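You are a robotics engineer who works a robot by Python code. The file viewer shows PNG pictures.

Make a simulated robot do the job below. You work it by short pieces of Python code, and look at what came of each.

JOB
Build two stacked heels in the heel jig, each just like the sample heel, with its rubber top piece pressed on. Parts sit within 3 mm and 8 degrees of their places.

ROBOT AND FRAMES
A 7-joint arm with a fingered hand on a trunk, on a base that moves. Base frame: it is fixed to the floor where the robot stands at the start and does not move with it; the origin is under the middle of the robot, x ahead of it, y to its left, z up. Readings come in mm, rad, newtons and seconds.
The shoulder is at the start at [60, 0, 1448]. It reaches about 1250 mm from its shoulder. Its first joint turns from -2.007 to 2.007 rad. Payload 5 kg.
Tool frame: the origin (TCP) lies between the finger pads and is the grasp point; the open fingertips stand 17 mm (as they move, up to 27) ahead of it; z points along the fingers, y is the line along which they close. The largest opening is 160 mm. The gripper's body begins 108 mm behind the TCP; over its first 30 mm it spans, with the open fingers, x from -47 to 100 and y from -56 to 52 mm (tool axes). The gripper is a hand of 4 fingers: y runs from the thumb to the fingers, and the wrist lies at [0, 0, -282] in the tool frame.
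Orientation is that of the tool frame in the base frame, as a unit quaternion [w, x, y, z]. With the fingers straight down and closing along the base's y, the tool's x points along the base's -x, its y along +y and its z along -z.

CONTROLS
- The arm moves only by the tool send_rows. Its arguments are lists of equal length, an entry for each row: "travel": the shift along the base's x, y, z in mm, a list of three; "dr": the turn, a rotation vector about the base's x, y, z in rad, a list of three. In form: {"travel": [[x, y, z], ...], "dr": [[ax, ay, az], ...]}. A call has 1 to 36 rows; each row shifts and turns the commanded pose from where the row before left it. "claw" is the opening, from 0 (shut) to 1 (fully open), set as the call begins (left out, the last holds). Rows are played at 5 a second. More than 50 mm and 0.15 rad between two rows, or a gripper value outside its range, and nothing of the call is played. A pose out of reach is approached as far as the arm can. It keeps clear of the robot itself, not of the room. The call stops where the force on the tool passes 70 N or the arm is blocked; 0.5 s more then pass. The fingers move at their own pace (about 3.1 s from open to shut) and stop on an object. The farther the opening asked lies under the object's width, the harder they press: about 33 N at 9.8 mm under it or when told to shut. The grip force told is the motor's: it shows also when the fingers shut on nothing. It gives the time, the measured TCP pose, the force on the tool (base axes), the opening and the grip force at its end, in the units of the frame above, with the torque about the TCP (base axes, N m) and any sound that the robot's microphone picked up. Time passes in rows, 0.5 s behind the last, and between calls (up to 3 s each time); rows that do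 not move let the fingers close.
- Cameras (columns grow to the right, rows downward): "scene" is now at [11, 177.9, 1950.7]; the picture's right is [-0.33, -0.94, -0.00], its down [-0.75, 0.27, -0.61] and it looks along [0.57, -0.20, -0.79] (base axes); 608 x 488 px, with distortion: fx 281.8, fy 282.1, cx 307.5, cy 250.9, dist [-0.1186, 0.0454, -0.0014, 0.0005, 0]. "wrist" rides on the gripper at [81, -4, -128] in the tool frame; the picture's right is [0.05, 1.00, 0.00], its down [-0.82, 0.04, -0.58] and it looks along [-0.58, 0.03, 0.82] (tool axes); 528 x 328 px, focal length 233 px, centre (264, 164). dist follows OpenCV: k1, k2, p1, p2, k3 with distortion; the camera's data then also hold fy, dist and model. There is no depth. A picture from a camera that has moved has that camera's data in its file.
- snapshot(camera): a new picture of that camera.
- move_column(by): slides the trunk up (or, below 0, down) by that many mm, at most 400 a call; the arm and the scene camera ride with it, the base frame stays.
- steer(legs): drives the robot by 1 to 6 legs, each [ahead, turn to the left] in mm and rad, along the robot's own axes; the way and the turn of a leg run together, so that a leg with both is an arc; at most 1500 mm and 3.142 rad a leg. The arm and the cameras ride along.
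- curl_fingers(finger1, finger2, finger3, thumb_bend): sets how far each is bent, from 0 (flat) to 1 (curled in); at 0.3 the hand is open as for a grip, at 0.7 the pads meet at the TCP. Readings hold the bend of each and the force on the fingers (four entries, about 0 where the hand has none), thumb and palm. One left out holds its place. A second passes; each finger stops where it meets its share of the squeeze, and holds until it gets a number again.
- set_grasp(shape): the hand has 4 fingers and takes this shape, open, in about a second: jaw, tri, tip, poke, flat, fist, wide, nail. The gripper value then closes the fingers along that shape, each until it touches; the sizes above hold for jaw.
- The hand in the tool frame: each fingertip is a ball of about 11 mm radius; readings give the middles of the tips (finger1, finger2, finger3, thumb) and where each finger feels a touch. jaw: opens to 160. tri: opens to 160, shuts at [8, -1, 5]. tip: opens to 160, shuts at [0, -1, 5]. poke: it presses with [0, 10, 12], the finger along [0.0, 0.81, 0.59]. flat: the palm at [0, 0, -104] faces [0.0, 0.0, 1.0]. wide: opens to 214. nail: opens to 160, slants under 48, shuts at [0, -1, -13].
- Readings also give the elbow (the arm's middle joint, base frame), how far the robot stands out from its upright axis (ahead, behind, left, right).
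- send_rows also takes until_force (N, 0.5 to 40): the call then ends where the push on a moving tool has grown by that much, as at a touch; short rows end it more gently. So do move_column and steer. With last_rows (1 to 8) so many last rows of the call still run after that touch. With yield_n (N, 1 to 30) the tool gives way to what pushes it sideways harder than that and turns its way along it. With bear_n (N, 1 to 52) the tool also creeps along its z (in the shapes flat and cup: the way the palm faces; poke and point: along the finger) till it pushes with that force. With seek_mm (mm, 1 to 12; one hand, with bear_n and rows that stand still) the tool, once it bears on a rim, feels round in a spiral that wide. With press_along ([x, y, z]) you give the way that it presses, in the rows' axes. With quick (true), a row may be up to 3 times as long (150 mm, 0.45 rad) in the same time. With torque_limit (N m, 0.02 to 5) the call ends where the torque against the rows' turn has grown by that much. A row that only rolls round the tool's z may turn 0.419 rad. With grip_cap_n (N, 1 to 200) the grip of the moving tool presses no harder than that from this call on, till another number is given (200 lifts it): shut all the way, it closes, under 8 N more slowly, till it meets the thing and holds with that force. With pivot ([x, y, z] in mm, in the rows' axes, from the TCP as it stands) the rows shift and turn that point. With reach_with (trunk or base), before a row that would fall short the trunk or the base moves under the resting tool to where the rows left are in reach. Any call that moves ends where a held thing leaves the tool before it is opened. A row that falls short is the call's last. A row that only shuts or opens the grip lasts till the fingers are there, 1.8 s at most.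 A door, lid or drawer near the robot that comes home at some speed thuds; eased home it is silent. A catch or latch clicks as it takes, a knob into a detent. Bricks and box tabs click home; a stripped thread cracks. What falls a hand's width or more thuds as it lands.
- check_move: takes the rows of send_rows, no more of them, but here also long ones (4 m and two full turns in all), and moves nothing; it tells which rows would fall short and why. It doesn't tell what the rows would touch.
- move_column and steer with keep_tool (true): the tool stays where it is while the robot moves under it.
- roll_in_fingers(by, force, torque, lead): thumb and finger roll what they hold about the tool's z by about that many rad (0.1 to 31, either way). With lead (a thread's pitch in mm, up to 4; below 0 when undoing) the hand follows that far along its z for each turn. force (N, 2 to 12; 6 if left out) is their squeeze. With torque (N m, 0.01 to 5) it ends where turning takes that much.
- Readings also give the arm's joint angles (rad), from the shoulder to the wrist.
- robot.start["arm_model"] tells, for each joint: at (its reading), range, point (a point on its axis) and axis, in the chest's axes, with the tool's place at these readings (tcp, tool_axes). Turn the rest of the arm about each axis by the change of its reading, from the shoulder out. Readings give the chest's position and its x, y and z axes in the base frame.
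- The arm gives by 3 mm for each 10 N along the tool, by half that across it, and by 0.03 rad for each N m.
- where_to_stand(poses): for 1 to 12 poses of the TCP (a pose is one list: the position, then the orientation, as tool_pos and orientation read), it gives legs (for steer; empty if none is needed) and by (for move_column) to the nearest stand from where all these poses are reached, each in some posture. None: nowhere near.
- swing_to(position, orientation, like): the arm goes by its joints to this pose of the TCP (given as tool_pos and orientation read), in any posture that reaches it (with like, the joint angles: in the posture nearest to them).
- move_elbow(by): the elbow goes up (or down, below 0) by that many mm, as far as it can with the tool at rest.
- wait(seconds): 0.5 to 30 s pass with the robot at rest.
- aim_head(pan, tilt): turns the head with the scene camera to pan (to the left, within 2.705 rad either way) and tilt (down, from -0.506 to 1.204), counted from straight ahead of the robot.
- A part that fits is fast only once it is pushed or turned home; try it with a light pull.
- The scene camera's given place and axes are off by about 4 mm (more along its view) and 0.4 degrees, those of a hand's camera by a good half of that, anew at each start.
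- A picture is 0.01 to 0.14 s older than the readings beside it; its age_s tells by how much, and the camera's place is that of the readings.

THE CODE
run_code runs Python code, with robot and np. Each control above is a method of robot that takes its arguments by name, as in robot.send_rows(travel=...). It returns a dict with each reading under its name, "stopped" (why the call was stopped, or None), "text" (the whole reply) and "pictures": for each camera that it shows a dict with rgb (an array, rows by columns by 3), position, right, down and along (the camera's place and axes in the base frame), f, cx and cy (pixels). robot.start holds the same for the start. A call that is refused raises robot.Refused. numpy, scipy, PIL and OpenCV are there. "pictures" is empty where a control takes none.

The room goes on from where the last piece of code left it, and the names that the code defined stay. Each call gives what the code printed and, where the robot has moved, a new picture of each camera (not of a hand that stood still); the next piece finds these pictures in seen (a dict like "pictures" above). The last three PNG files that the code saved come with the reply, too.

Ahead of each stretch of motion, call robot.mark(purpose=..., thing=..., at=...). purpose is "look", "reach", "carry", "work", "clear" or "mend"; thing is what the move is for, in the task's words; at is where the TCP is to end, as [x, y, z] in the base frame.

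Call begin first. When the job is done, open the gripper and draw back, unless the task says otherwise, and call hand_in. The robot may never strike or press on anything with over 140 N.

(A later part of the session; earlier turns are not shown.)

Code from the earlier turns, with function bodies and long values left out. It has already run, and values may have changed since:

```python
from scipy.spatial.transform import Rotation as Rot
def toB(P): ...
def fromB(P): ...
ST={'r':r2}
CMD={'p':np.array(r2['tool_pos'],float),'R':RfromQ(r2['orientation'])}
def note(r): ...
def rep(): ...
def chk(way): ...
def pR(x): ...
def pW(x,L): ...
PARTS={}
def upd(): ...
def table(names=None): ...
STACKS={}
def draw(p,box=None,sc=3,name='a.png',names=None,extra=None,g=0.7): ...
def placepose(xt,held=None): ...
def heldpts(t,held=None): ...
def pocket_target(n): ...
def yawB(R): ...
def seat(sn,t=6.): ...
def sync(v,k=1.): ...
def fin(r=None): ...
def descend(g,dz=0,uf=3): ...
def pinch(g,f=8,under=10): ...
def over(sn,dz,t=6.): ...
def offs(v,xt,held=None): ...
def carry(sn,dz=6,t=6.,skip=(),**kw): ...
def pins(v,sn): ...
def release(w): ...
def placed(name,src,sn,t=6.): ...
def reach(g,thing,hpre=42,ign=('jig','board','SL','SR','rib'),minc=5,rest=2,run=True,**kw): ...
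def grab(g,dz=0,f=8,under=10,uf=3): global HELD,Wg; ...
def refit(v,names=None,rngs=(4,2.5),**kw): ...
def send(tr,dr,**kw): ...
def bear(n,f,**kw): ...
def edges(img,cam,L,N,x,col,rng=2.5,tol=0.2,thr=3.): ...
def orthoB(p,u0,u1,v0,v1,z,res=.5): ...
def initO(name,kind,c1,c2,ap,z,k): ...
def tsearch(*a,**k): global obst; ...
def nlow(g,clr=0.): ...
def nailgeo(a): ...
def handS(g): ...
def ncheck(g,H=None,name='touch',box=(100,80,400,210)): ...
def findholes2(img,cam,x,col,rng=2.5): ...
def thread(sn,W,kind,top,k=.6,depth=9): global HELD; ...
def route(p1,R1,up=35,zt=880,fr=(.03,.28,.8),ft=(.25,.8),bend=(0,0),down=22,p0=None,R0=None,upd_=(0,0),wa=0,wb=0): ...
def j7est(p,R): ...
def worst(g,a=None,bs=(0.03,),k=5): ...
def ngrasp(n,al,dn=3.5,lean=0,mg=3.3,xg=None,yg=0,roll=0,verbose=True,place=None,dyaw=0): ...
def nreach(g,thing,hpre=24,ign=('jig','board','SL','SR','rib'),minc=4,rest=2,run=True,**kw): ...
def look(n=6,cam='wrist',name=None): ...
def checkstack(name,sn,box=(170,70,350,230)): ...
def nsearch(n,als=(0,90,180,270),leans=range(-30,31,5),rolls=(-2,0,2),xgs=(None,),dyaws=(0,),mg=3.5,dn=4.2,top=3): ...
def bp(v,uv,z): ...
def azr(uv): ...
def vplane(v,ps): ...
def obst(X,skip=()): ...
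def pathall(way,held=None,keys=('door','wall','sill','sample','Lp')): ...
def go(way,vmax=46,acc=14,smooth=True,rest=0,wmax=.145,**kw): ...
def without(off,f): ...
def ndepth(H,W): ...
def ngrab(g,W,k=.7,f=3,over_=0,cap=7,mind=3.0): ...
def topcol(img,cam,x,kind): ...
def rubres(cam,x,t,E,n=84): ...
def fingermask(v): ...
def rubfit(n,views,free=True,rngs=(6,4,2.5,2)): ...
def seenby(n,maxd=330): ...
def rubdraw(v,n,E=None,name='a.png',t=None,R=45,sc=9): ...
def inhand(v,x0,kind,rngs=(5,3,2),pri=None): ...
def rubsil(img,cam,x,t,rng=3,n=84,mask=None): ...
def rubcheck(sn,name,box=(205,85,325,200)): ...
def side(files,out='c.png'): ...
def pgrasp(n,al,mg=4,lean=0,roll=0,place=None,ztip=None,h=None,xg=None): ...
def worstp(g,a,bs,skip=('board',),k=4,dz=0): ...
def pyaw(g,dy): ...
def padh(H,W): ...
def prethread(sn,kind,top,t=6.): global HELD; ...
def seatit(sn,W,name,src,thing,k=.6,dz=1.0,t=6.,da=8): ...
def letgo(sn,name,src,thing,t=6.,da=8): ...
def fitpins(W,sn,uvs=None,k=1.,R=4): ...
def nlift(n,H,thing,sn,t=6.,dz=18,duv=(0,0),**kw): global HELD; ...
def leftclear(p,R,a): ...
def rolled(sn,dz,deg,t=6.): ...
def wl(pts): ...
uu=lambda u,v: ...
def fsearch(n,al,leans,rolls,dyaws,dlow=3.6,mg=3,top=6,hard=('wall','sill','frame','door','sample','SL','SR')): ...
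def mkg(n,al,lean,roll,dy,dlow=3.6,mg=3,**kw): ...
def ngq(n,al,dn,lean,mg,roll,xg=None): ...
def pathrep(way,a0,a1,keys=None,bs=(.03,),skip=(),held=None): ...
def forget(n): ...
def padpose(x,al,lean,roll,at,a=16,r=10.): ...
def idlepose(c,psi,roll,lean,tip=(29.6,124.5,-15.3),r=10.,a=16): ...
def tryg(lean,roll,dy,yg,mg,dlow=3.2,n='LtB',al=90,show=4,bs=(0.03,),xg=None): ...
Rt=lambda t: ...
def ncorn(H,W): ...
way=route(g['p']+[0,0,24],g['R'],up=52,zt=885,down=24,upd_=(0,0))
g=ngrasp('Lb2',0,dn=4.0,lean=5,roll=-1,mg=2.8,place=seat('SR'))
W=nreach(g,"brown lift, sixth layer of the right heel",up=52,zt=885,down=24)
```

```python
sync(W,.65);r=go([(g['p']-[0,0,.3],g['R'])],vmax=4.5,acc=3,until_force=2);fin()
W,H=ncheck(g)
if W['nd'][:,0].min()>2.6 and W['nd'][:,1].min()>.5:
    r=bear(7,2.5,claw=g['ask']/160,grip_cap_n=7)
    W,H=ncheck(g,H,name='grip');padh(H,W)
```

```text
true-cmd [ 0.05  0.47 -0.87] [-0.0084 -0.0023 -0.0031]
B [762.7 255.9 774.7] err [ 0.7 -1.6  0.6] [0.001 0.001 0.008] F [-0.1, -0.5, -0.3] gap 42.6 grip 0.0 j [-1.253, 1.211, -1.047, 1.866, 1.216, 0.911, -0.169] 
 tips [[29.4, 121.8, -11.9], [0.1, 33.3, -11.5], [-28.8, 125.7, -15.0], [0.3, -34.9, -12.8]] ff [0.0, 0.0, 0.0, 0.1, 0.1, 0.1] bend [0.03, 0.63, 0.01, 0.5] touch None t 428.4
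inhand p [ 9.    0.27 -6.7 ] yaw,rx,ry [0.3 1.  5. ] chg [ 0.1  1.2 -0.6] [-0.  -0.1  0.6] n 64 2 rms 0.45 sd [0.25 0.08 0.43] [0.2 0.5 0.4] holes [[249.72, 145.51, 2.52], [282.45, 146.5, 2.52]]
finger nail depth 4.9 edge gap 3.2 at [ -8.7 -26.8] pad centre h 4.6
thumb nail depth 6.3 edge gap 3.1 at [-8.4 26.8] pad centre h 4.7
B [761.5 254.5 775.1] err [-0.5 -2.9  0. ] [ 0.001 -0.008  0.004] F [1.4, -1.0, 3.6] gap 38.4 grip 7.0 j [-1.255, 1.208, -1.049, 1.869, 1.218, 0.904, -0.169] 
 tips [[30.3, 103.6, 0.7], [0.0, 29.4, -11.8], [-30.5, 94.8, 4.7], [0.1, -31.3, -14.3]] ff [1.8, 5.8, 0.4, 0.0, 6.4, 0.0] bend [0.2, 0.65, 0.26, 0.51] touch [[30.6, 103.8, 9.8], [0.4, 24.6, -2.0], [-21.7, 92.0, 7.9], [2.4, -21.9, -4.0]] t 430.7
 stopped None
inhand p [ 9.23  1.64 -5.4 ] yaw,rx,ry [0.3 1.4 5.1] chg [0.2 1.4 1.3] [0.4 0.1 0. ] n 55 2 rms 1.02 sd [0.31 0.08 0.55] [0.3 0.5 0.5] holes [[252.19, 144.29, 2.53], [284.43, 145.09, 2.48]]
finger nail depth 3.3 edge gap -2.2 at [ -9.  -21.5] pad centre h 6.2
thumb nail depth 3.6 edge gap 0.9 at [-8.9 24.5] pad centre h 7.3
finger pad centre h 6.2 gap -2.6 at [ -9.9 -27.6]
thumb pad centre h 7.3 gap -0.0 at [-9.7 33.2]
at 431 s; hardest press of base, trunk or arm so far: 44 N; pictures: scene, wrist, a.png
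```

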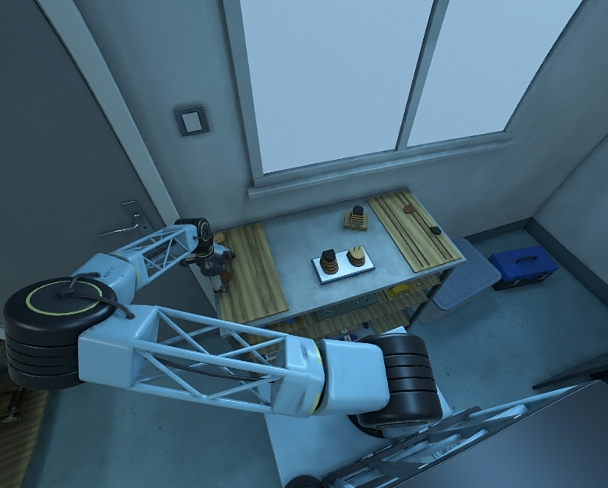

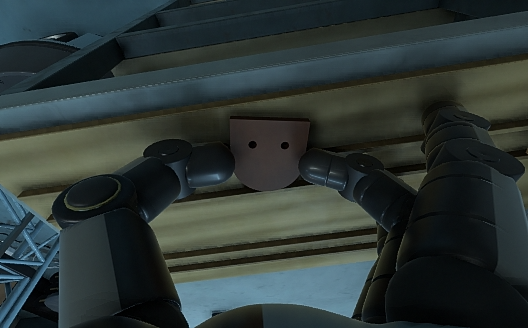

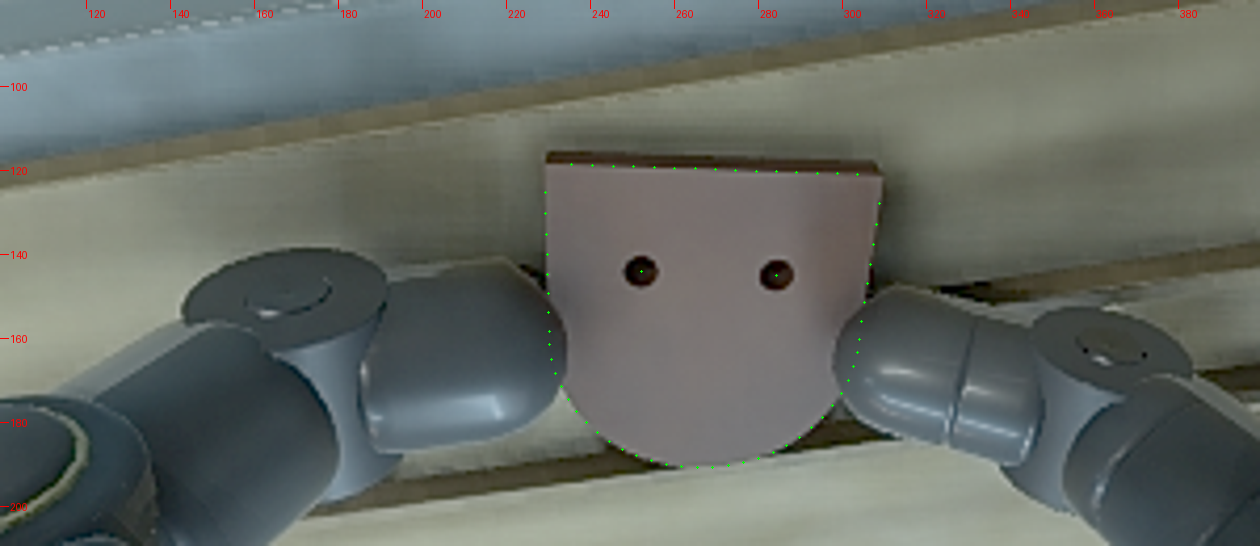

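```python
W=nlift('Lb2',H,"brown lift, sixth layer of the right heel",'SR',dz=18)
assert W['nd'][:,0].min()>1.5 and ST['r']['grip_force']>5
sync(W,.6);way,pc=carry('SR',dz=7,up=50,zt=890)
res=pathrep(way,44,44,held=heldpts(6),bs=(.03,.27));chk(way)
pp,pRr=placepose(seat('SR'));print('place clear',leftclear(pp,pRr,40),leftclear(pp,pRr,48))
assert min(v[0] for k,v in res.items() if v[1]>.02)>8
r=go(way,vmax=36,acc=9,rest=2);fin()
W=prethread('SR','brown',['R5'])
```

```text
B [762.6 257.5 793.1] err [ 0.6 -0.   0. ] [ 0.004 -0.005  0.005] F [0.1, -0.1, -0.1] gap 38.6 grip 6.7 j [-1.26, 1.182, -1.063, 1.874, 1.19, 0.92, -0.159] 
 tips [[29.9, 94.5, 3.9], [0.0, 29.4, -11.8], [-30.5, 94.8, 4.7], [0.1, -31.3, -14.3]] ff [0.0, 5.6, 0.0, 0.1, 5.6, 0.0] bend [0.27, 0.65, 0.27, 0.51] touch [None, [-0.3, 25.5, -1.6], None, [2.2, -21.7, -4.2]] t 432.3
inhand p [ 9.27  1.67 -5.46] yaw,rx,ry [0.2 1.9 4.4] chg [ 0.   0.  -0.1] [ 0.5 -0.7  0. ] n 53 2 rms 0.23 sd [0.3  0.08 0.54] [0.3 0.5 0.5] holes [[252.27, 144.28, 2.54], [284.49, 145.09, 2.5]]
finger nail depth 3.1 edge gap -2.2 at [ -9.1 -21.5] pad centre h 6.5
thumb nail depth 3.8 edge gap 0.9 at [-8.9 24.5] pad centre h 7.0
true-cmd [-0.03 -0.51  0.07] [ 0.0032 -0.0043  0.0043]
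roll 0.73 (j5+j7 now 1.03) -> 1.19 turn -80 res [10.  2. -0.]
[('board', (11.7, 0.0)), ('rib', (12.2, 0.0)), ('SR', (12.9, 1.0)), ('SL', (23.6, 1.0))] 16
[('board', (9.0, 0.0, 26)), ('rib', (9.3, 0.0, 27)), ('SR', (12.9, 1.0, 111)), ('SL', (23.5, 1.0, 17))]
every row is in reach
fingertips at the last pose, as now bent (base frame): [[770.0, -138.0, 845.0], [725.0, -81.0, 856.0], [712.0, -151.0, 840.0], [712.0, -22.0, 857.0]]
place clear (9.9, [0.0, -66.0, -48.0, 19.0]) (7.6, [0.0, -63.0, -36.0, 18.0])
B [ 682.  -237.2  842.8] err [ 0.5 -1.8 -1.8] [ 0.001 -0.002  0.002] F [-0.1, 0.5, -0.5] gap 38.4 grip 6.9 j [-0.531, 1.114, -1.225, 2.211, 1.461, 1.002, 0.014] 
 tips [[29.9, 94.5, 3.9], [0.0, 29.4, -11.8], [-30.5, 94.8, 4.7], [0.1, -31.3, -14.3]] ff [0.0, 5.4, 0.0, 0.0, 5.3, 0.1] bend [0.27, 0.65, 0.27, 0.51] touch [None, [0.2, 25.0, -2.5], None, [2.1, -21.5, -3.7]] t 436.8
inhand p [ 9.55  1.56 -5.7 ] yaw,rx,ry [0.5 1.2 3.8] chg [ 0.3 -0.1 -0.2] [-0.7 -0.6  0.2] n 63 2 rms 0.76 sd [0.23 0.11 0.4 ] [0.3 0.5 0.4] holes [[252.26, 144.04, 2.51], [284.52, 144.99, 2.49]]
{'J': (42, 0, 0.32)} HE [ 1.6657 -1.451  -1.6496  0.0005  0.0017  0.0015  0.0803]
part vs target [ 1.   -1.02  6.02] rot(part axes) [-0.69 -0.76  0.19]
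true-cmd [ 0.75 -1.12 -1.26] [ 0.0011 -0.0021  0.0001]
at 437 s; hardest press of base, trunk or arm so far: 44 N; pictures: scene, wrist, a.png
```

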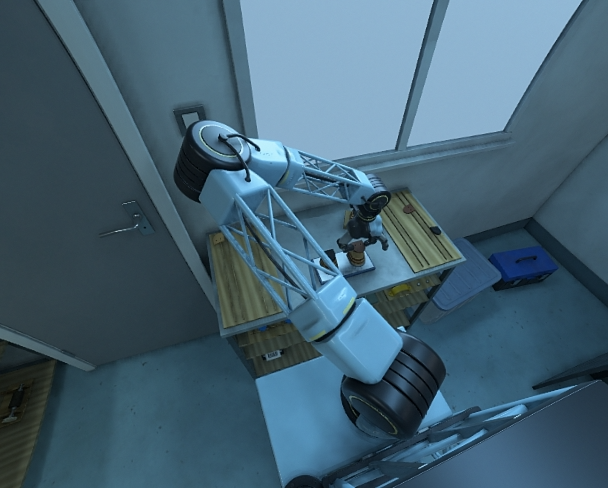

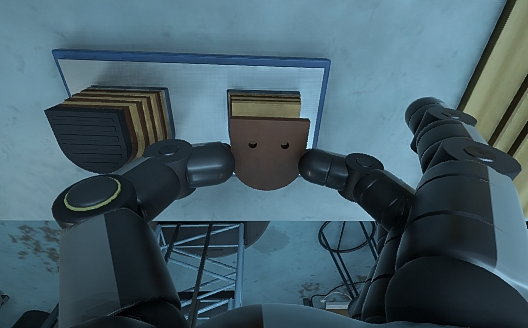

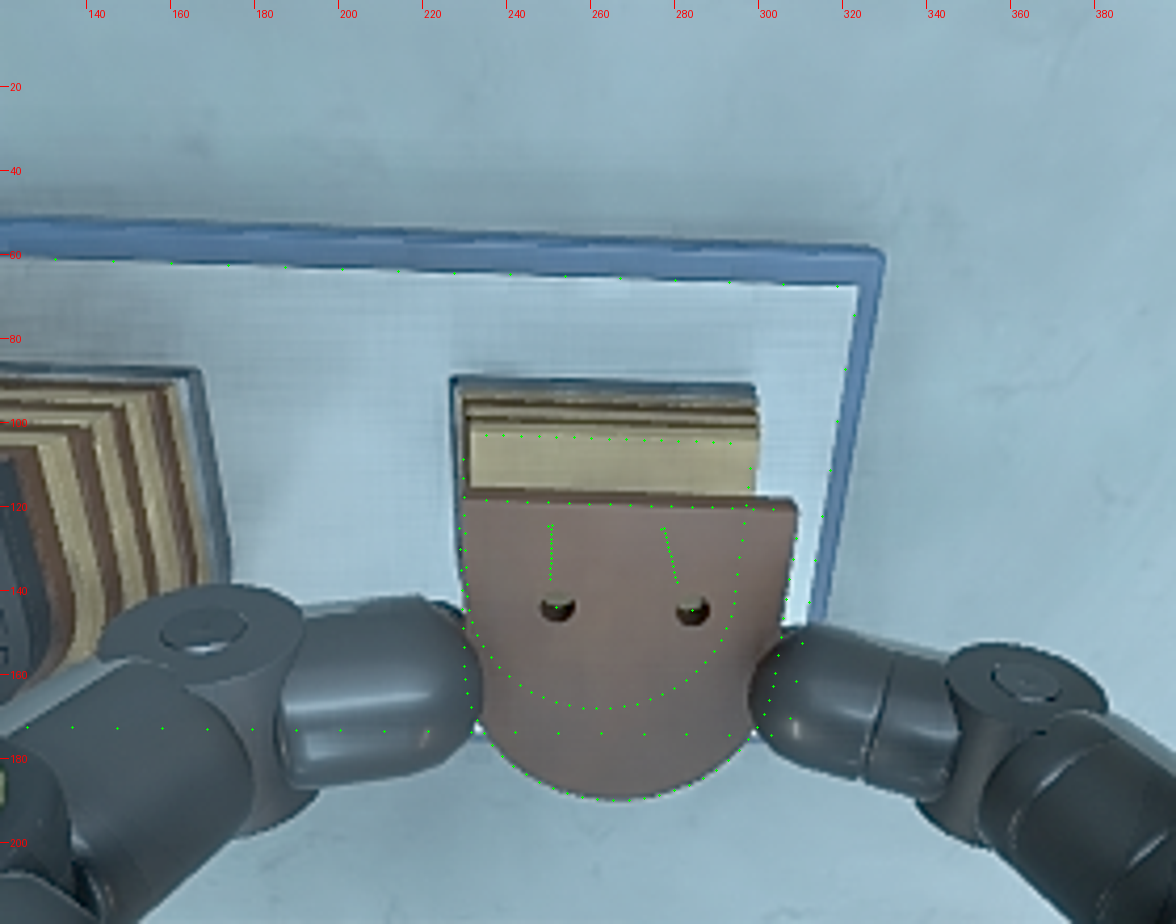

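```python
robot.mark(purpose="carry",thing="brown lift, sixth layer of the right heel",at=placepose(seat('SR'))[0].tolist())
W=thread('SR',W,'brown',['R5'],k=.6)
```

```text
true-cmd [ 0.75 -1.12 -1.26] [ 0.0011 -0.0021  0.0001]
B [ 682.2 -236.3  828.9] err [ 0.9 -0.8  0.4] [-0.     0.002 -0.003] F [-0.1, -0.3, -0.2] gap 38.4 grip 7.5 j [-0.511, 1.129, -1.196, 2.199, 1.468, 1.002, 0.021] 
 tips [[29.9, 94.5, 3.9], [0.0, 29.4, -11.8], [-30.5, 94.8, 4.7], [0.1, -31.3, -14.3]] ff [0.0, 5.5, 0.1, 0.1, 5.3, 0.0] bend [0.27, 0.65, 0.27, 0.51] touch [None, [0.2, 24.9, -1.3], None, [2.1, -21.6, -3.4]] t 438.3
stopped None
inhand p [10.27  1.15 -7.08] yaw,rx,ry [1.  0.1 2.6] chg [ 0.7 -0.4 -1.4] [-1.1 -1.2  0.5] n 63 2 rms 0.95 sd [0.24 0.12 0.42] [0.3 0.6 0.4] holes [[252.15, 144.32, 2.66], [284.58, 145.26, 2.62]]
{'J': (41, 0, 0.28)} HE [ 1.6645 -1.4517 -1.6497  0.0005  0.0017  0.0015  0.0803]
part vs target [ 0.63 -0.4  -9.09] rot(part axes) [ 0.01  0.1  -0.24]
true-cmd [ 0.62 -0.37 -0.07] [-0.0003  0.0018 -0.0041]
at 438 s; hardest press of base, trunk or arm so far: 44 N; pictures: scene, wrist, a.png
```

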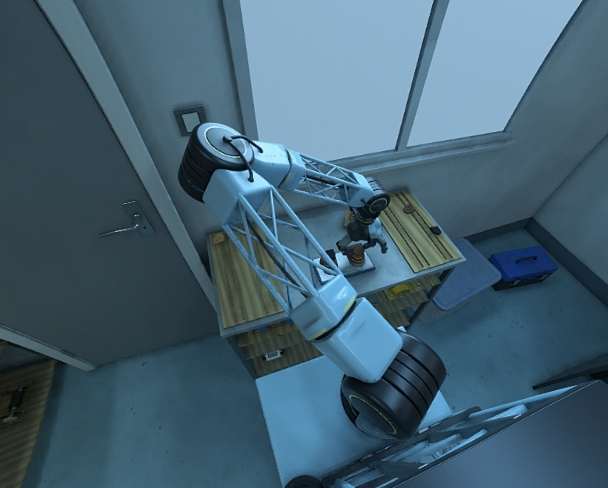

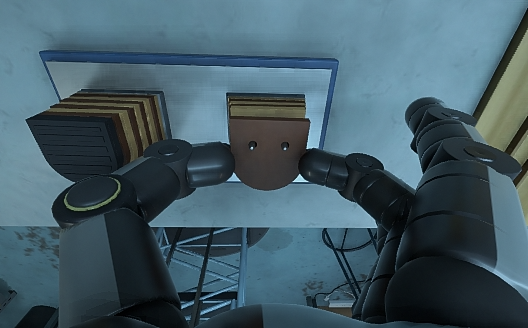

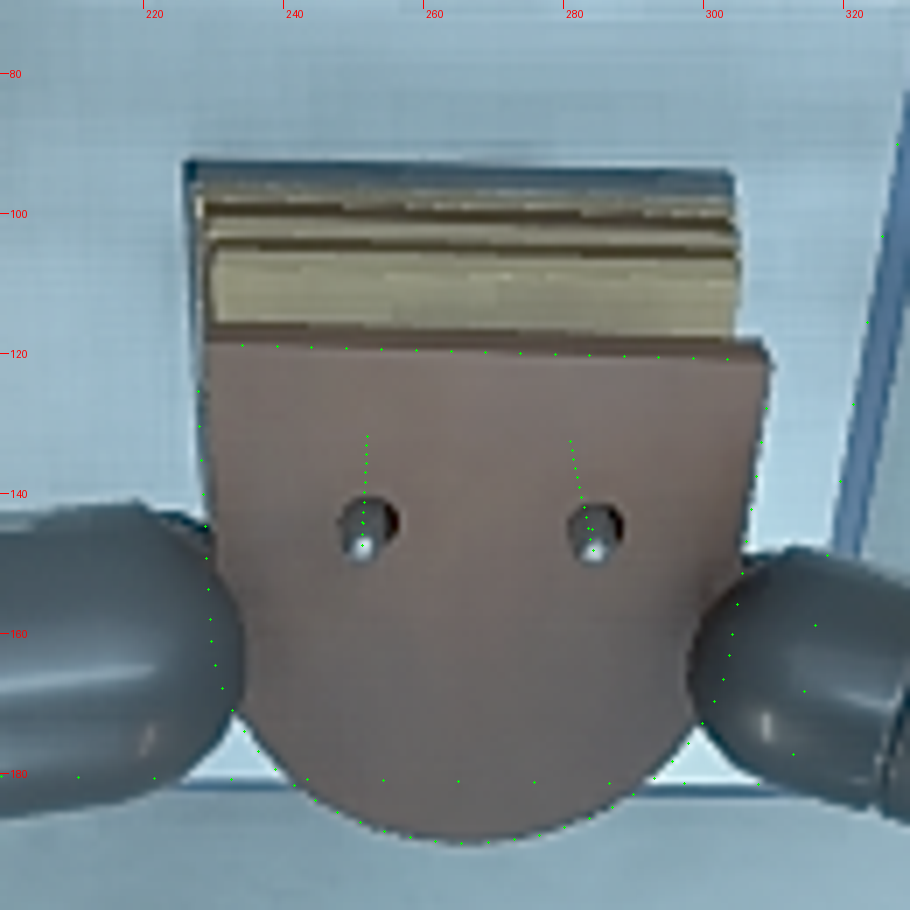

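```python
W=seatit('SR',W,'R6','Lb2',"brown lift, sixth layer of the right heel",k=.5,da=7)
fitpins(W,'SR',k=0);print(STACKS['SR'][1],ST['r']['elbow'])
```

```text
true-cmd [ 0.62 -0.37 -0.07] [-0.0003  0.0018 -0.0041]
B [ 681.1 -236.   815.6] err [-0.1 -0.6  0.1] [-0.001  0.002  0.004] F [0.2, 0.3, 1.0] gap 38.4 grip 6.6 j [-0.503, 1.147, -1.176, 2.199, 1.496, 0.997, -0.002] 
 tips [[29.9, 94.5, 3.9], [0.0, 29.4, -11.8], [-30.5, 94.8, 4.7], [0.1, -31.3, -14.3]] ff [0.0, 5.5, 0.0, 0.0, 5.6, 0.1] bend [0.27, 0.65, 0.27, 0.51] touch [None, [1.5, 25.2, -1.6], None, [2.0, -22.2, -3.0]] t 439.6
above seat [-0.1 -0.6  1.1]
B [ 680.4 -234.4  815.9] err [-0.8  1.   0.2] [-0.001  0.002  0.004] F [0.0, 0.3, -0.5] gap 46.9 grip 0.1 j [-0.504, 1.145, -1.178, 2.199, 1.494, 0.998, 0.0] 
 tips [[30.0, 124.2, -14.7], [0.4, 33.3, -11.9], [-30.0, 124.6, -14.8], [0.0, -34.0, -13.8]] ff [0.1, 0.1, 0.0, 0.1, 0.0, 0.0] bend [0.02, 0.63, 0.01, 0.47] touch None t 441.3
{'J': (40, 0, 0.32), 'JL': (16, 0, 0.33)} HE [ 1.664  -1.4494 -1.6497  0.0005  0.0017  0.0015  0.0798]
true-cmd [0.12 0.38 1.03] [-0.0006  0.0007  0.0034]
seat holes at [[252.7, 142.6], [284.7, 143.6]]
pins seen [[288.0, 157.5], [252.4, 156.6]] pred [[287.8, 157.1], [252.3, 156.1]] shift [-0.25 -0.1   0.  ] 0.02 res [-0.3  0.   0.2 -0.1  0. ] -> [ 690.32 -237.27  784.81]
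36.0 [553.7, 320.9, 1334.1]
at 441 s; hardest press of base, trunk or arm so far: 44 N; pictures: scene, wrist, a.png
```

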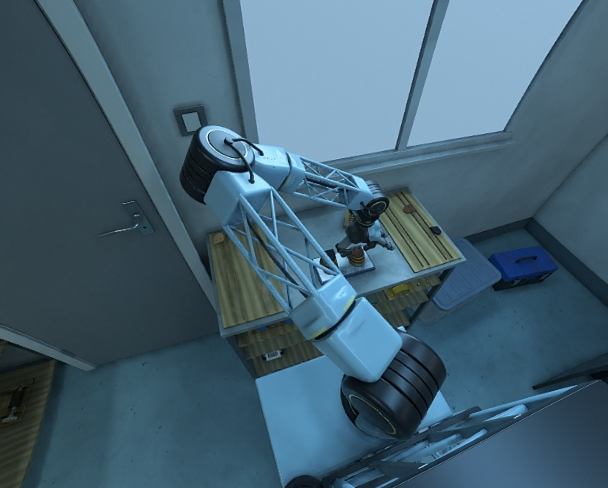

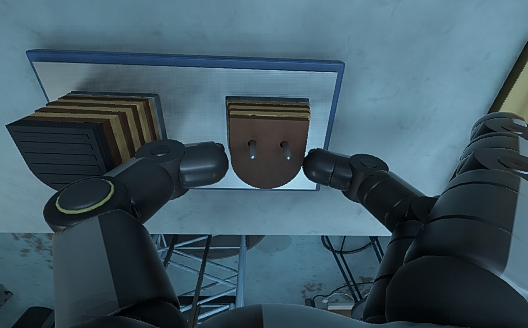

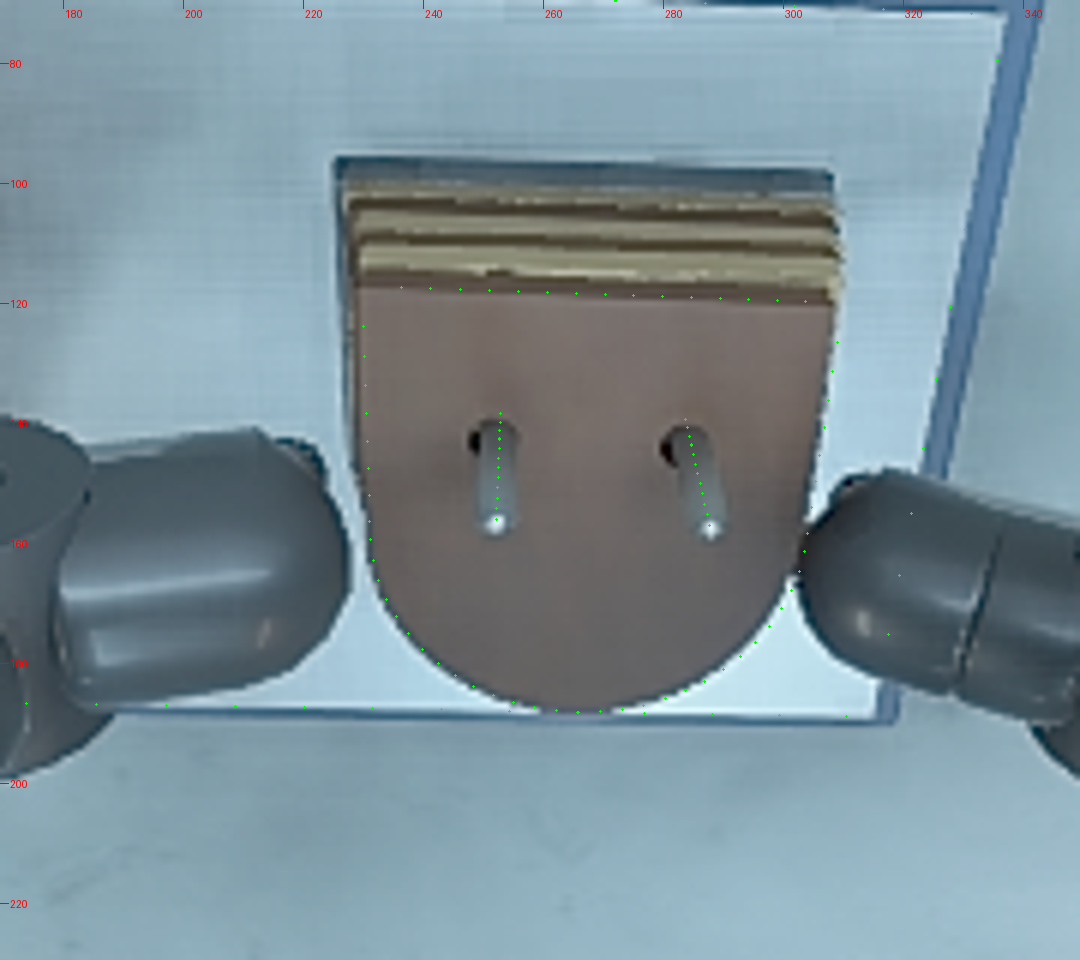

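```python
fitpins(W,'SR',k=.6)
x0=PARTS['LtA']['x'].copy();nrm=pR(x0).apply([0,0,1])
c=pW(x0,np.array([-7.,-5,0]));cc=c+10*nrm-[0,0,10];gd=idlepose(cc,90,8,0,a=46);print(toB(c),toB(gd['p']),'wrist',toB(gd['p']+gd['R'].apply([0,0,-282])));worst(gd,k=8)
g2=dict(gd);g2['p']=gd['p']+fromB([-135,7,0]);worst(g2,k=5)
xh=x0.copy();xh[:3]+=fromB([-132,7,-.8]);xh[4]=np.radians(14);PARTS['LtA']['x']=xh
nsearch('LtA',als=(270,),leans=range(-15,16,5),rolls=(-1,0),mg=2.8,dn=4.0,top=6)
g=ngrasp('LtA',270,dn=4.0,lean=5,roll=-1,mg=2.8,place=seat('SR'));worst(g,k=5,bs=(.03,.25));print('wrist',toB(g['p']+g['R'].apply([0,0,-282])))
PARTS['LtA']['x']=x0
way=route(gd['p']+[0,0,12],gd['R'],up=52,zt=888,down=22,upd_=(0,-4),fr=(.0,.3,.85));res=pathrep(way,46,46);chk(way+[(g2['p'],g2['R'])]);pathall(way)
```

```text
pins seen [[288.0, 157.5], [252.4, 156.6]] pred [[287.8, 157.1], [252.3, 156.1]] shift [-0.25 -0.1   0.  ] 0.02 res [-0.3  0.   0.2 -0.1  0. ] -> [ 690.17 -237.32  784.81]
[958.97604741 252.36814059 780.51983121] [833.6190467  225.53621373 792.30484342] wrist [ 872.86586117  225.53621373 1071.5604388 ]
    (-2.6, 'LtA', 24, [30.0, 124.0, -13.0, 10.0], [958.0, 256.0, 788.0])
    (6.4, 'rib', 24, [30.0, 124.0, -13.0, 10.0], [958.0, 256.0, 788.0])
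    (7.6, 'board', 24, [30.0, 124.0, -13.0, 10.0], [958.0, 256.0, 788.0])
    (7.6, 'board', 25, [-30.0, 124.0, -13.0, 10.0], [958.0, 196.0, 788.0])
    (8.2, 'rib', 25, [-30.0, 124.0, -13.0, 10.0], [958.0, 196.0, 788.0])
    (10.2, 'LtA', 26, [30.0, 113.0, -26.0, 12.0], [949.0, 256.0, 803.0])
    (13.6, 'rib', 3, [-5.0, 28.0, -2.0, 1.0], [862.0, 221.0, 791.0])
    (18.6, 'LtA', 25, [-30.0, 124.0, -13.0, 10.0], [958.0, 196.0, 788.0])
    (5.7, 'rib', 25, [-30.0, 124.0, -13.0, 10.0], [823.0, 203.0, 788.0])
    (7.6, 'board', 24, [30.0, 124.0, -13.0, 10.0], [823.0, 263.0, 788.0])
    (7.6, 'board', 25, [-30.0, 124.0, -13.0, 10.0], [823.0, 203.0, 788.0])
    (9.0, 'rib', 24, [30.0, 124.0, -13.0, 10.0], [823.0, 263.0, 788.0])
    (14.7, 'rib', 3, [-5.0, 28.0, -2.0, 1.0], [727.0, 228.0, 791.0])
LtA (1.52, 270, 5, 0, None, 0, {'nails': (1.0, 'rib'), 'hand': (2.1, 'rib'), 'idle': (-14.0, 'board')}, (34.2, 'door'), 0.49, 9)
LtA (1.51, 270, 0, -1, None, 0, {'nails': (1.1, 'rib'), 'hand': (2.0, 'board'), 'idle': (-14.7, 'board')}, (28.7, 'door'), 0.52, 14)
LtA (0.94, 270, 10, 0, None, 0, {'nails': (0.4, 'rib'), 'hand': (1.6, 'rib'), 'idle': (-11.4, 'board')}, (40.3, 'door'), 0.46, 4)
LtA (0.92, 270, 5, -1, None, 0, {'nails': (0.5, 'rib'), 'hand': (1.5, 'rib'), 'idle': (-12.2, 'board')}, (34.3, 'door'), 0.49, 9)
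LtA (0.52, 270, 15, 0, None, 0, {'nails': (-0.0, 'rib'), 'hand': (1.1, 'rib'), 'idle': (-9.9, 'board')}, (45.7, 'door'), 0.43, 1)
LtA (0.44, 270, 10, -1, None, 0, {'nails': (-0.0, 'rib'), 'hand': (1.0, 'rib'), 'idle': (-9.7, 'board')}, (40.0, 'door'), 0.46, 4)
LtA al 270 lean 5 open 45.7 shut 40.4 B [828.2 253.2 774.9] j7 0.49 {'nails': (0.5, 'rib'), 'hand': (1.5, 'rib'), 'idle': (-12.2, 'board'), 'place': (1.8, 'SR'), 'j7place': 2.8}
    (-13.8, 'board', 26, [30.0, 97.0, 6.0, 10.0], [926.0, 280.0, 766.0])
    (-5.4, 'rib', 27, [-30.0, 97.0, 6.0, 10.0], [924.0, 221.0, 776.0])
    (-4.4, 'board', 27, [-30.0, 97.0, 6.0, 10.0], [924.0, 221.0, 776.0])
    (0.5, 'rib', 5, [-6.0, -28.0, -3.0, 1.0], [800.0, 248.0, 778.0])
    (1.0, 'board', 44, [30.0, 91.0, -11.0, 12.0], [920.0, 282.0, 782.0])
wrist [ 824.3450453   297.40923465 1053.34971607]
roll 1.19 (j5+j7 now 1.49) -> 0.35 turn 93 res [8. 6. 0.]
[('SR', (-0.4, 0.0, 6)), ('SL', (8.4, 0.0, 18)), ('LtA', (8.9, 1.0, 24)), ('rib', (15.9, 1.0, 24)), ('board', (19.6, 1.0, 24)), ('jig', (37.2, 0.0, 15)), ('sill', (43.1, 0.74, 24)), ('door', (43.2, 0.96, 54))]
every row is in reach
fingertips at the last pose, as now bent (base frame): [[727.0, 467.0, 790.0], [648.0, 414.0, 800.0], [744.0, 409.0, 790.0], [583.0, 397.0, 811.0]]
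{'door': (43.2, 0.94), 'wall': (56.7, 0.96), 'sill': (43.1, 0.72), 'sample': (78.6, 0.21)}
at 441 s; hardest press of base, trunk or arm so far: 44 N; pictures: scene, wrist
```

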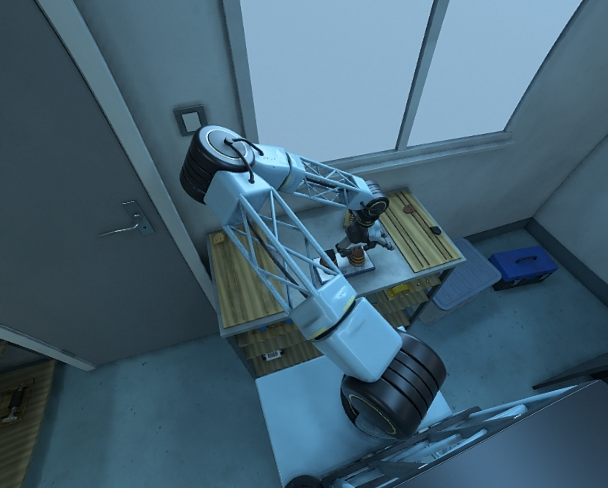

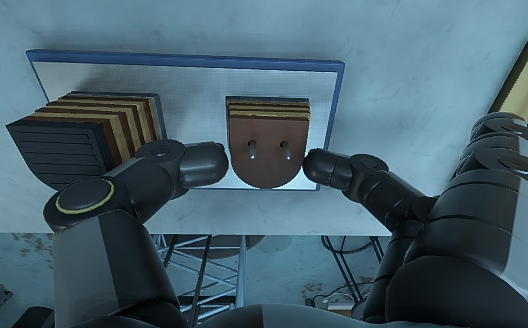

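```python
robot.mark(purpose="reach",thing="tan lift, seventh layer of the right heel",at=gd['p'].tolist())
r=go(way,vmax=40,acc=9,rest=1);fin();print(toB(np.array(r['elbow'])))
W=look(6,name='dragA0');refit(W,names=['LtA'],rngs=(5,3));table(['LtA']);sync(W,0);draw(W,None,2.4,'a.png',g=.55)
```

```text
B [832.8 224.2 804.2] err [-0.8 -1.3 -0.1] [0.003 0.002 0.002] F [-1.0, -0.7, 0.2] gap 46.9 grip 0.2 j [-0.979, 1.173, -0.986, 1.637, 1.079, 1.138, -0.389] 
 tips [[30.0, 125.0, -15.3], [0.4, 33.3, -11.9], [-30.0, 124.6, -14.8], [0.0, -34.0, -13.8]] ff [0.0, 0.0, 0.0, 0.0, 0.0, 0.1] bend [0.02, 0.63, 0.01, 0.47] touch None t 445.6
[ 490.97608304  349.87062735 1312.        ]
{'LtA': (59, 2, 0.56)} HE [ 1.6668 -1.4529 -1.6495  0.0005  0.0017  0.0015  0.0821]
LtA  [951.9 247.8 781.9] yaw 178.5 tilt rx,ry [16.1  0.1] wld [45.3 48.7 16. ] sd [0.29 0.08] [0.1 0.1]
true-cmd [-2.14 -0.86 -0.25] [0.0022 0.0017 0.0023]
at 446 s; hardest press of base, trunk or arm so far: 44 N; pictures: scene, wrist, a.png
```

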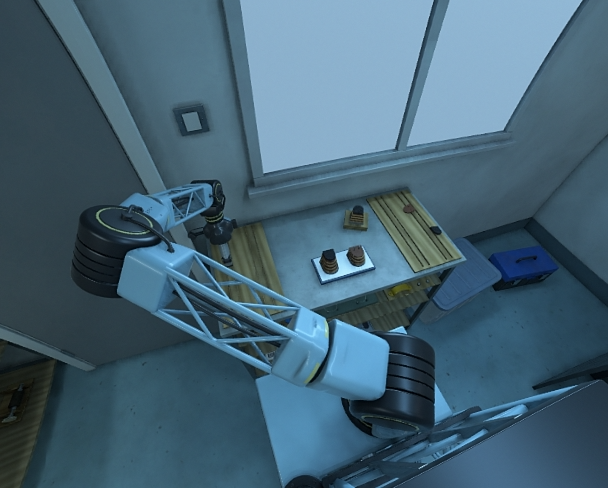

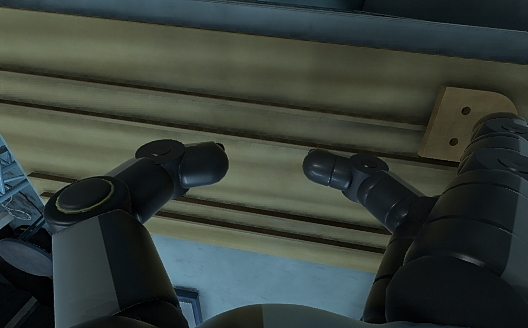

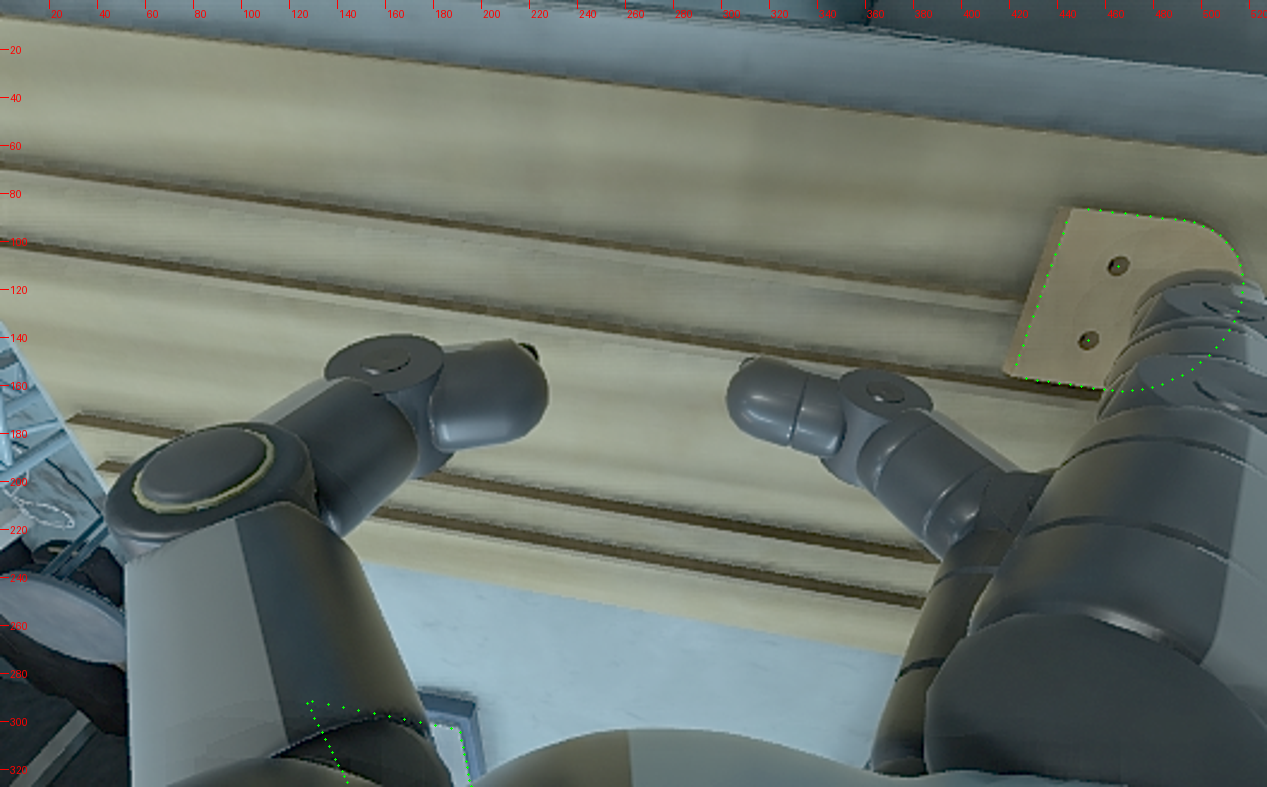

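```python
sync(W,.5)
r=go([(gd['p']-[0,0,3],gd['R'])],vmax=4,acc=3,until_force=1.8);fin()
assert r['touch'] and r['touch'][0] and not any(r['touch'][1:])
robot.mark(purpose="work",thing="tan lift, seventh layer of the right heel (draw it out of the corner)",at=(CMD['p']+fromB([-130,6.5,0])).tolist())
qs=(1,3,6,9,11,12,12,12,12,12,12,11,9,6,2,0);print(sum(qs))
ds=[fromB([-q,q*.05,0]) for q in qs]
r=note(robot.send_rows(travel=[d.tolist() for d in ds],dr=[[0,0,0]]*len(ds),bear_n=2.8,press_along=[0,0,-1]));CMD['p']=np.r_[(CMD['p']+sum(ds))[:2],r['tool_pos'][2]];rep();fin();print(r['stopped'])
forget('LtA');xh=x0.copy();xh[:3]+=fromB([-128,6.5,-.6]);xh[4]=np.radians(14.3);PARTS['LtA']['x']=xh
W=look(6,name='dragA1');upd();draw(W,(300,0,528,220),5,'a.png',g=.55)
```

```text
true-cmd [-2.14 -0.86 -0.25] [0.0022 0.0017 0.0023]
STOPPED stopped in row 5: the force on the tool changed by as much as was asked; the commanded pose now lies on the row's line, as far along as the tool got
B [835.1 225.2 791.2] err [ 1.6 -0.3  0.1] [0.001 0.    0.002] F [-0.5, 0.3, 0.2] gap 46.9 grip 0.1 j [-0.969, 1.187, -0.969, 1.627, 1.087, 1.122, -0.389] 
 tips [[30.0, 125.0, -15.3], [0.4, 33.3, -11.9], [-30.0, 124.6, -14.8], [0.0, -34.0, -13.8]] ff [0.5, 0.1, 0.0, 0.0, 0.1, 0.1] bend [0.01, 0.63, 0.01, 0.47] touch [[28.5, 125.6, -5.8], None, None, None] t 447.4
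130
B [704.8 231.5 786.6] err [ 1.3 -0.4  0. ] [-0.     0.002  0.002] F [0.7, 0.6, 1.4] gap 46.9 grip 0.0 j [-1.126, 1.045, -0.911, 1.96, 1.121, 0.946, -0.461] 
 tips [[29.8, 128.6, -18.9], [0.4, 33.3, -11.9], [-30.0, 124.6, -14.8], [0.0, -34.0, -13.8]] ff [1.2, 0.0, 0.0, 0.1, 0.0, 0.0] bend [0.0, 0.63, 0.01, 0.47] touch [[27.2, 130.4, -9.4], None, None, None] t 451.1
None
at 451 s; hardest press of base, trunk or arm so far: 44 N; pictures: scene, wrist, a.png
```

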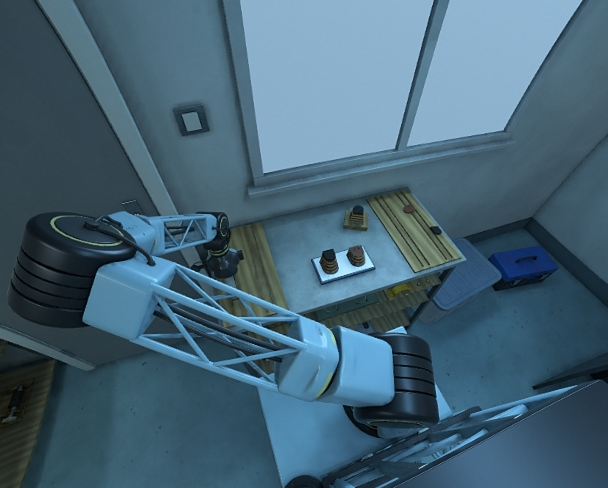

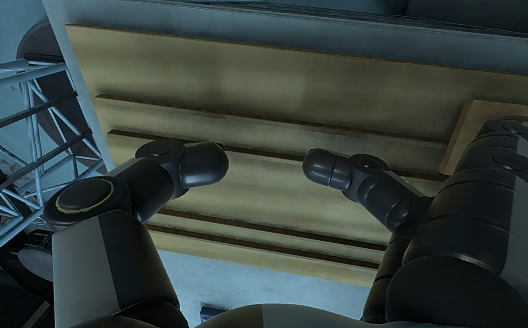

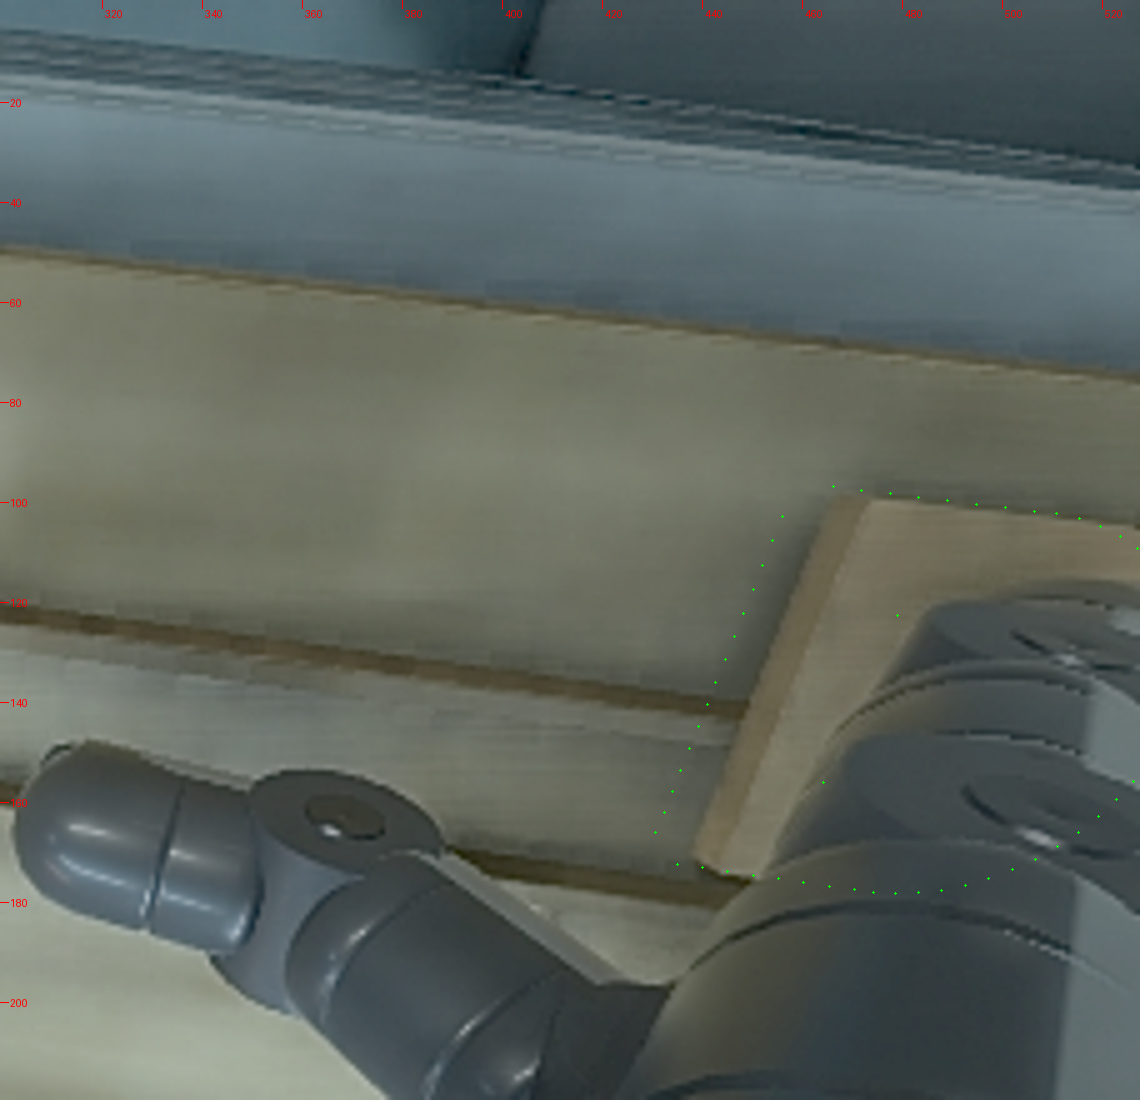

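```python
xh[:3]+=fromB([8,0,0]);PARTS['LtA']['x']=xh
g=ngrasp('LtA',270,dn=4.0,lean=7,roll=0,mg=2.8,place=seat('SR'));print('wrist',toB(g['p']+g['R'].apply([0,0,-282])))
R0=CMD['R'];rv=(g['R']*R0.inv()).as_rotvec();Rt=lambda t:Rot.from_rotvec(rv*t)*R0
way=[(CMD['p']+fromB([5,1,24]),Rt(.1)),(g['p']+fromB([-55,-10,42]),Rt(.7)),(g['p']+fromB([-6,-1,36]),Rt(1)),(g['p']+[0,0,22],g['R'])]
res=pathrep(way,46,g['ao']);chk(way+[(g['p'],g['R'])])
assert min(v[0] for k,v in res.items() if v[1]>.03)>5
robot.mark(purpose="reach",thing="tan lift, seventh layer of the right heel",at=g['p'].tolist())
r=go(way,vmax=24,acc=7,rest=2);fin()
W=look(8,name='preLtA2');refit(W,names=['LtA'],rngs=(8,5,3,2.5));table(['LtA']);sync(W,0);draw(W,None,2.4,'a.png',g=.6)
```

```text
LtA al 270 lean 7 open 45.7 shut 40.4 B [840.2 252.7 775.1] j7 0.47 {'nails': (0.9, 'rib'), 'hand': (2.0, 'rib'), 'idle': (-12.9, 'board'), 'place': (1.3, 'SR'), 'j7place': 2.81}
wrist [ 840.98778828  288.56164662 1054.77435702]
[('LtA', (-7.8, 0.0, 24)), ('board', (1.9, 0.0, 25)), ('rib', (2.7, 0.0, 25)), ('door', (31.8, 1.0, 53))]
every row is in reach
fingertips at the last pose, as now bent (base frame): [[864.0, 523.0, 789.0], [779.0, 471.0, 787.0], [875.0, 464.0, 794.0], [713.0, 456.0, 789.0]]
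B [839.8 254.5 796.9] err [-0.4  1.7 -0.2] [-0.004  0.004  0.001] F [-0.3, 0.0, 0.6] gap 46.9 grip 0.2 j [-1.089, 1.197, -1.004, 1.639, 1.025, 0.988, -0.225] 
 tips [[30.4, 124.5, -15.2], [0.4, 33.3, -11.9], [-30.0, 124.6, -14.8], [0.0, -34.0, -13.8]] ff [0.0, 0.1, 0.0, 0.0, 0.1, 0.1] bend [0.01, 0.63, 0.01, 0.47] touch None t 453.6
{'LtA': (84, 2, 0.48)} HE [ 1.6116 -1.459  -1.6496  0.0005  0.0019  0.0016  0.0159]
LtA  [829.5 254.  781.5] yaw 178.7 tilt rx,ry [15.5 -0.5] wld [45.1 48.8 16. ] sd [1.31 0.14] [0.8 0.7]
true-cmd [-0.46  1.72  0.19] [-0.0032  0.0021  0.0012]
at 454 s; hardest press of base, trunk or arm so far: 44 N; pictures: scene, wrist, a.png
```

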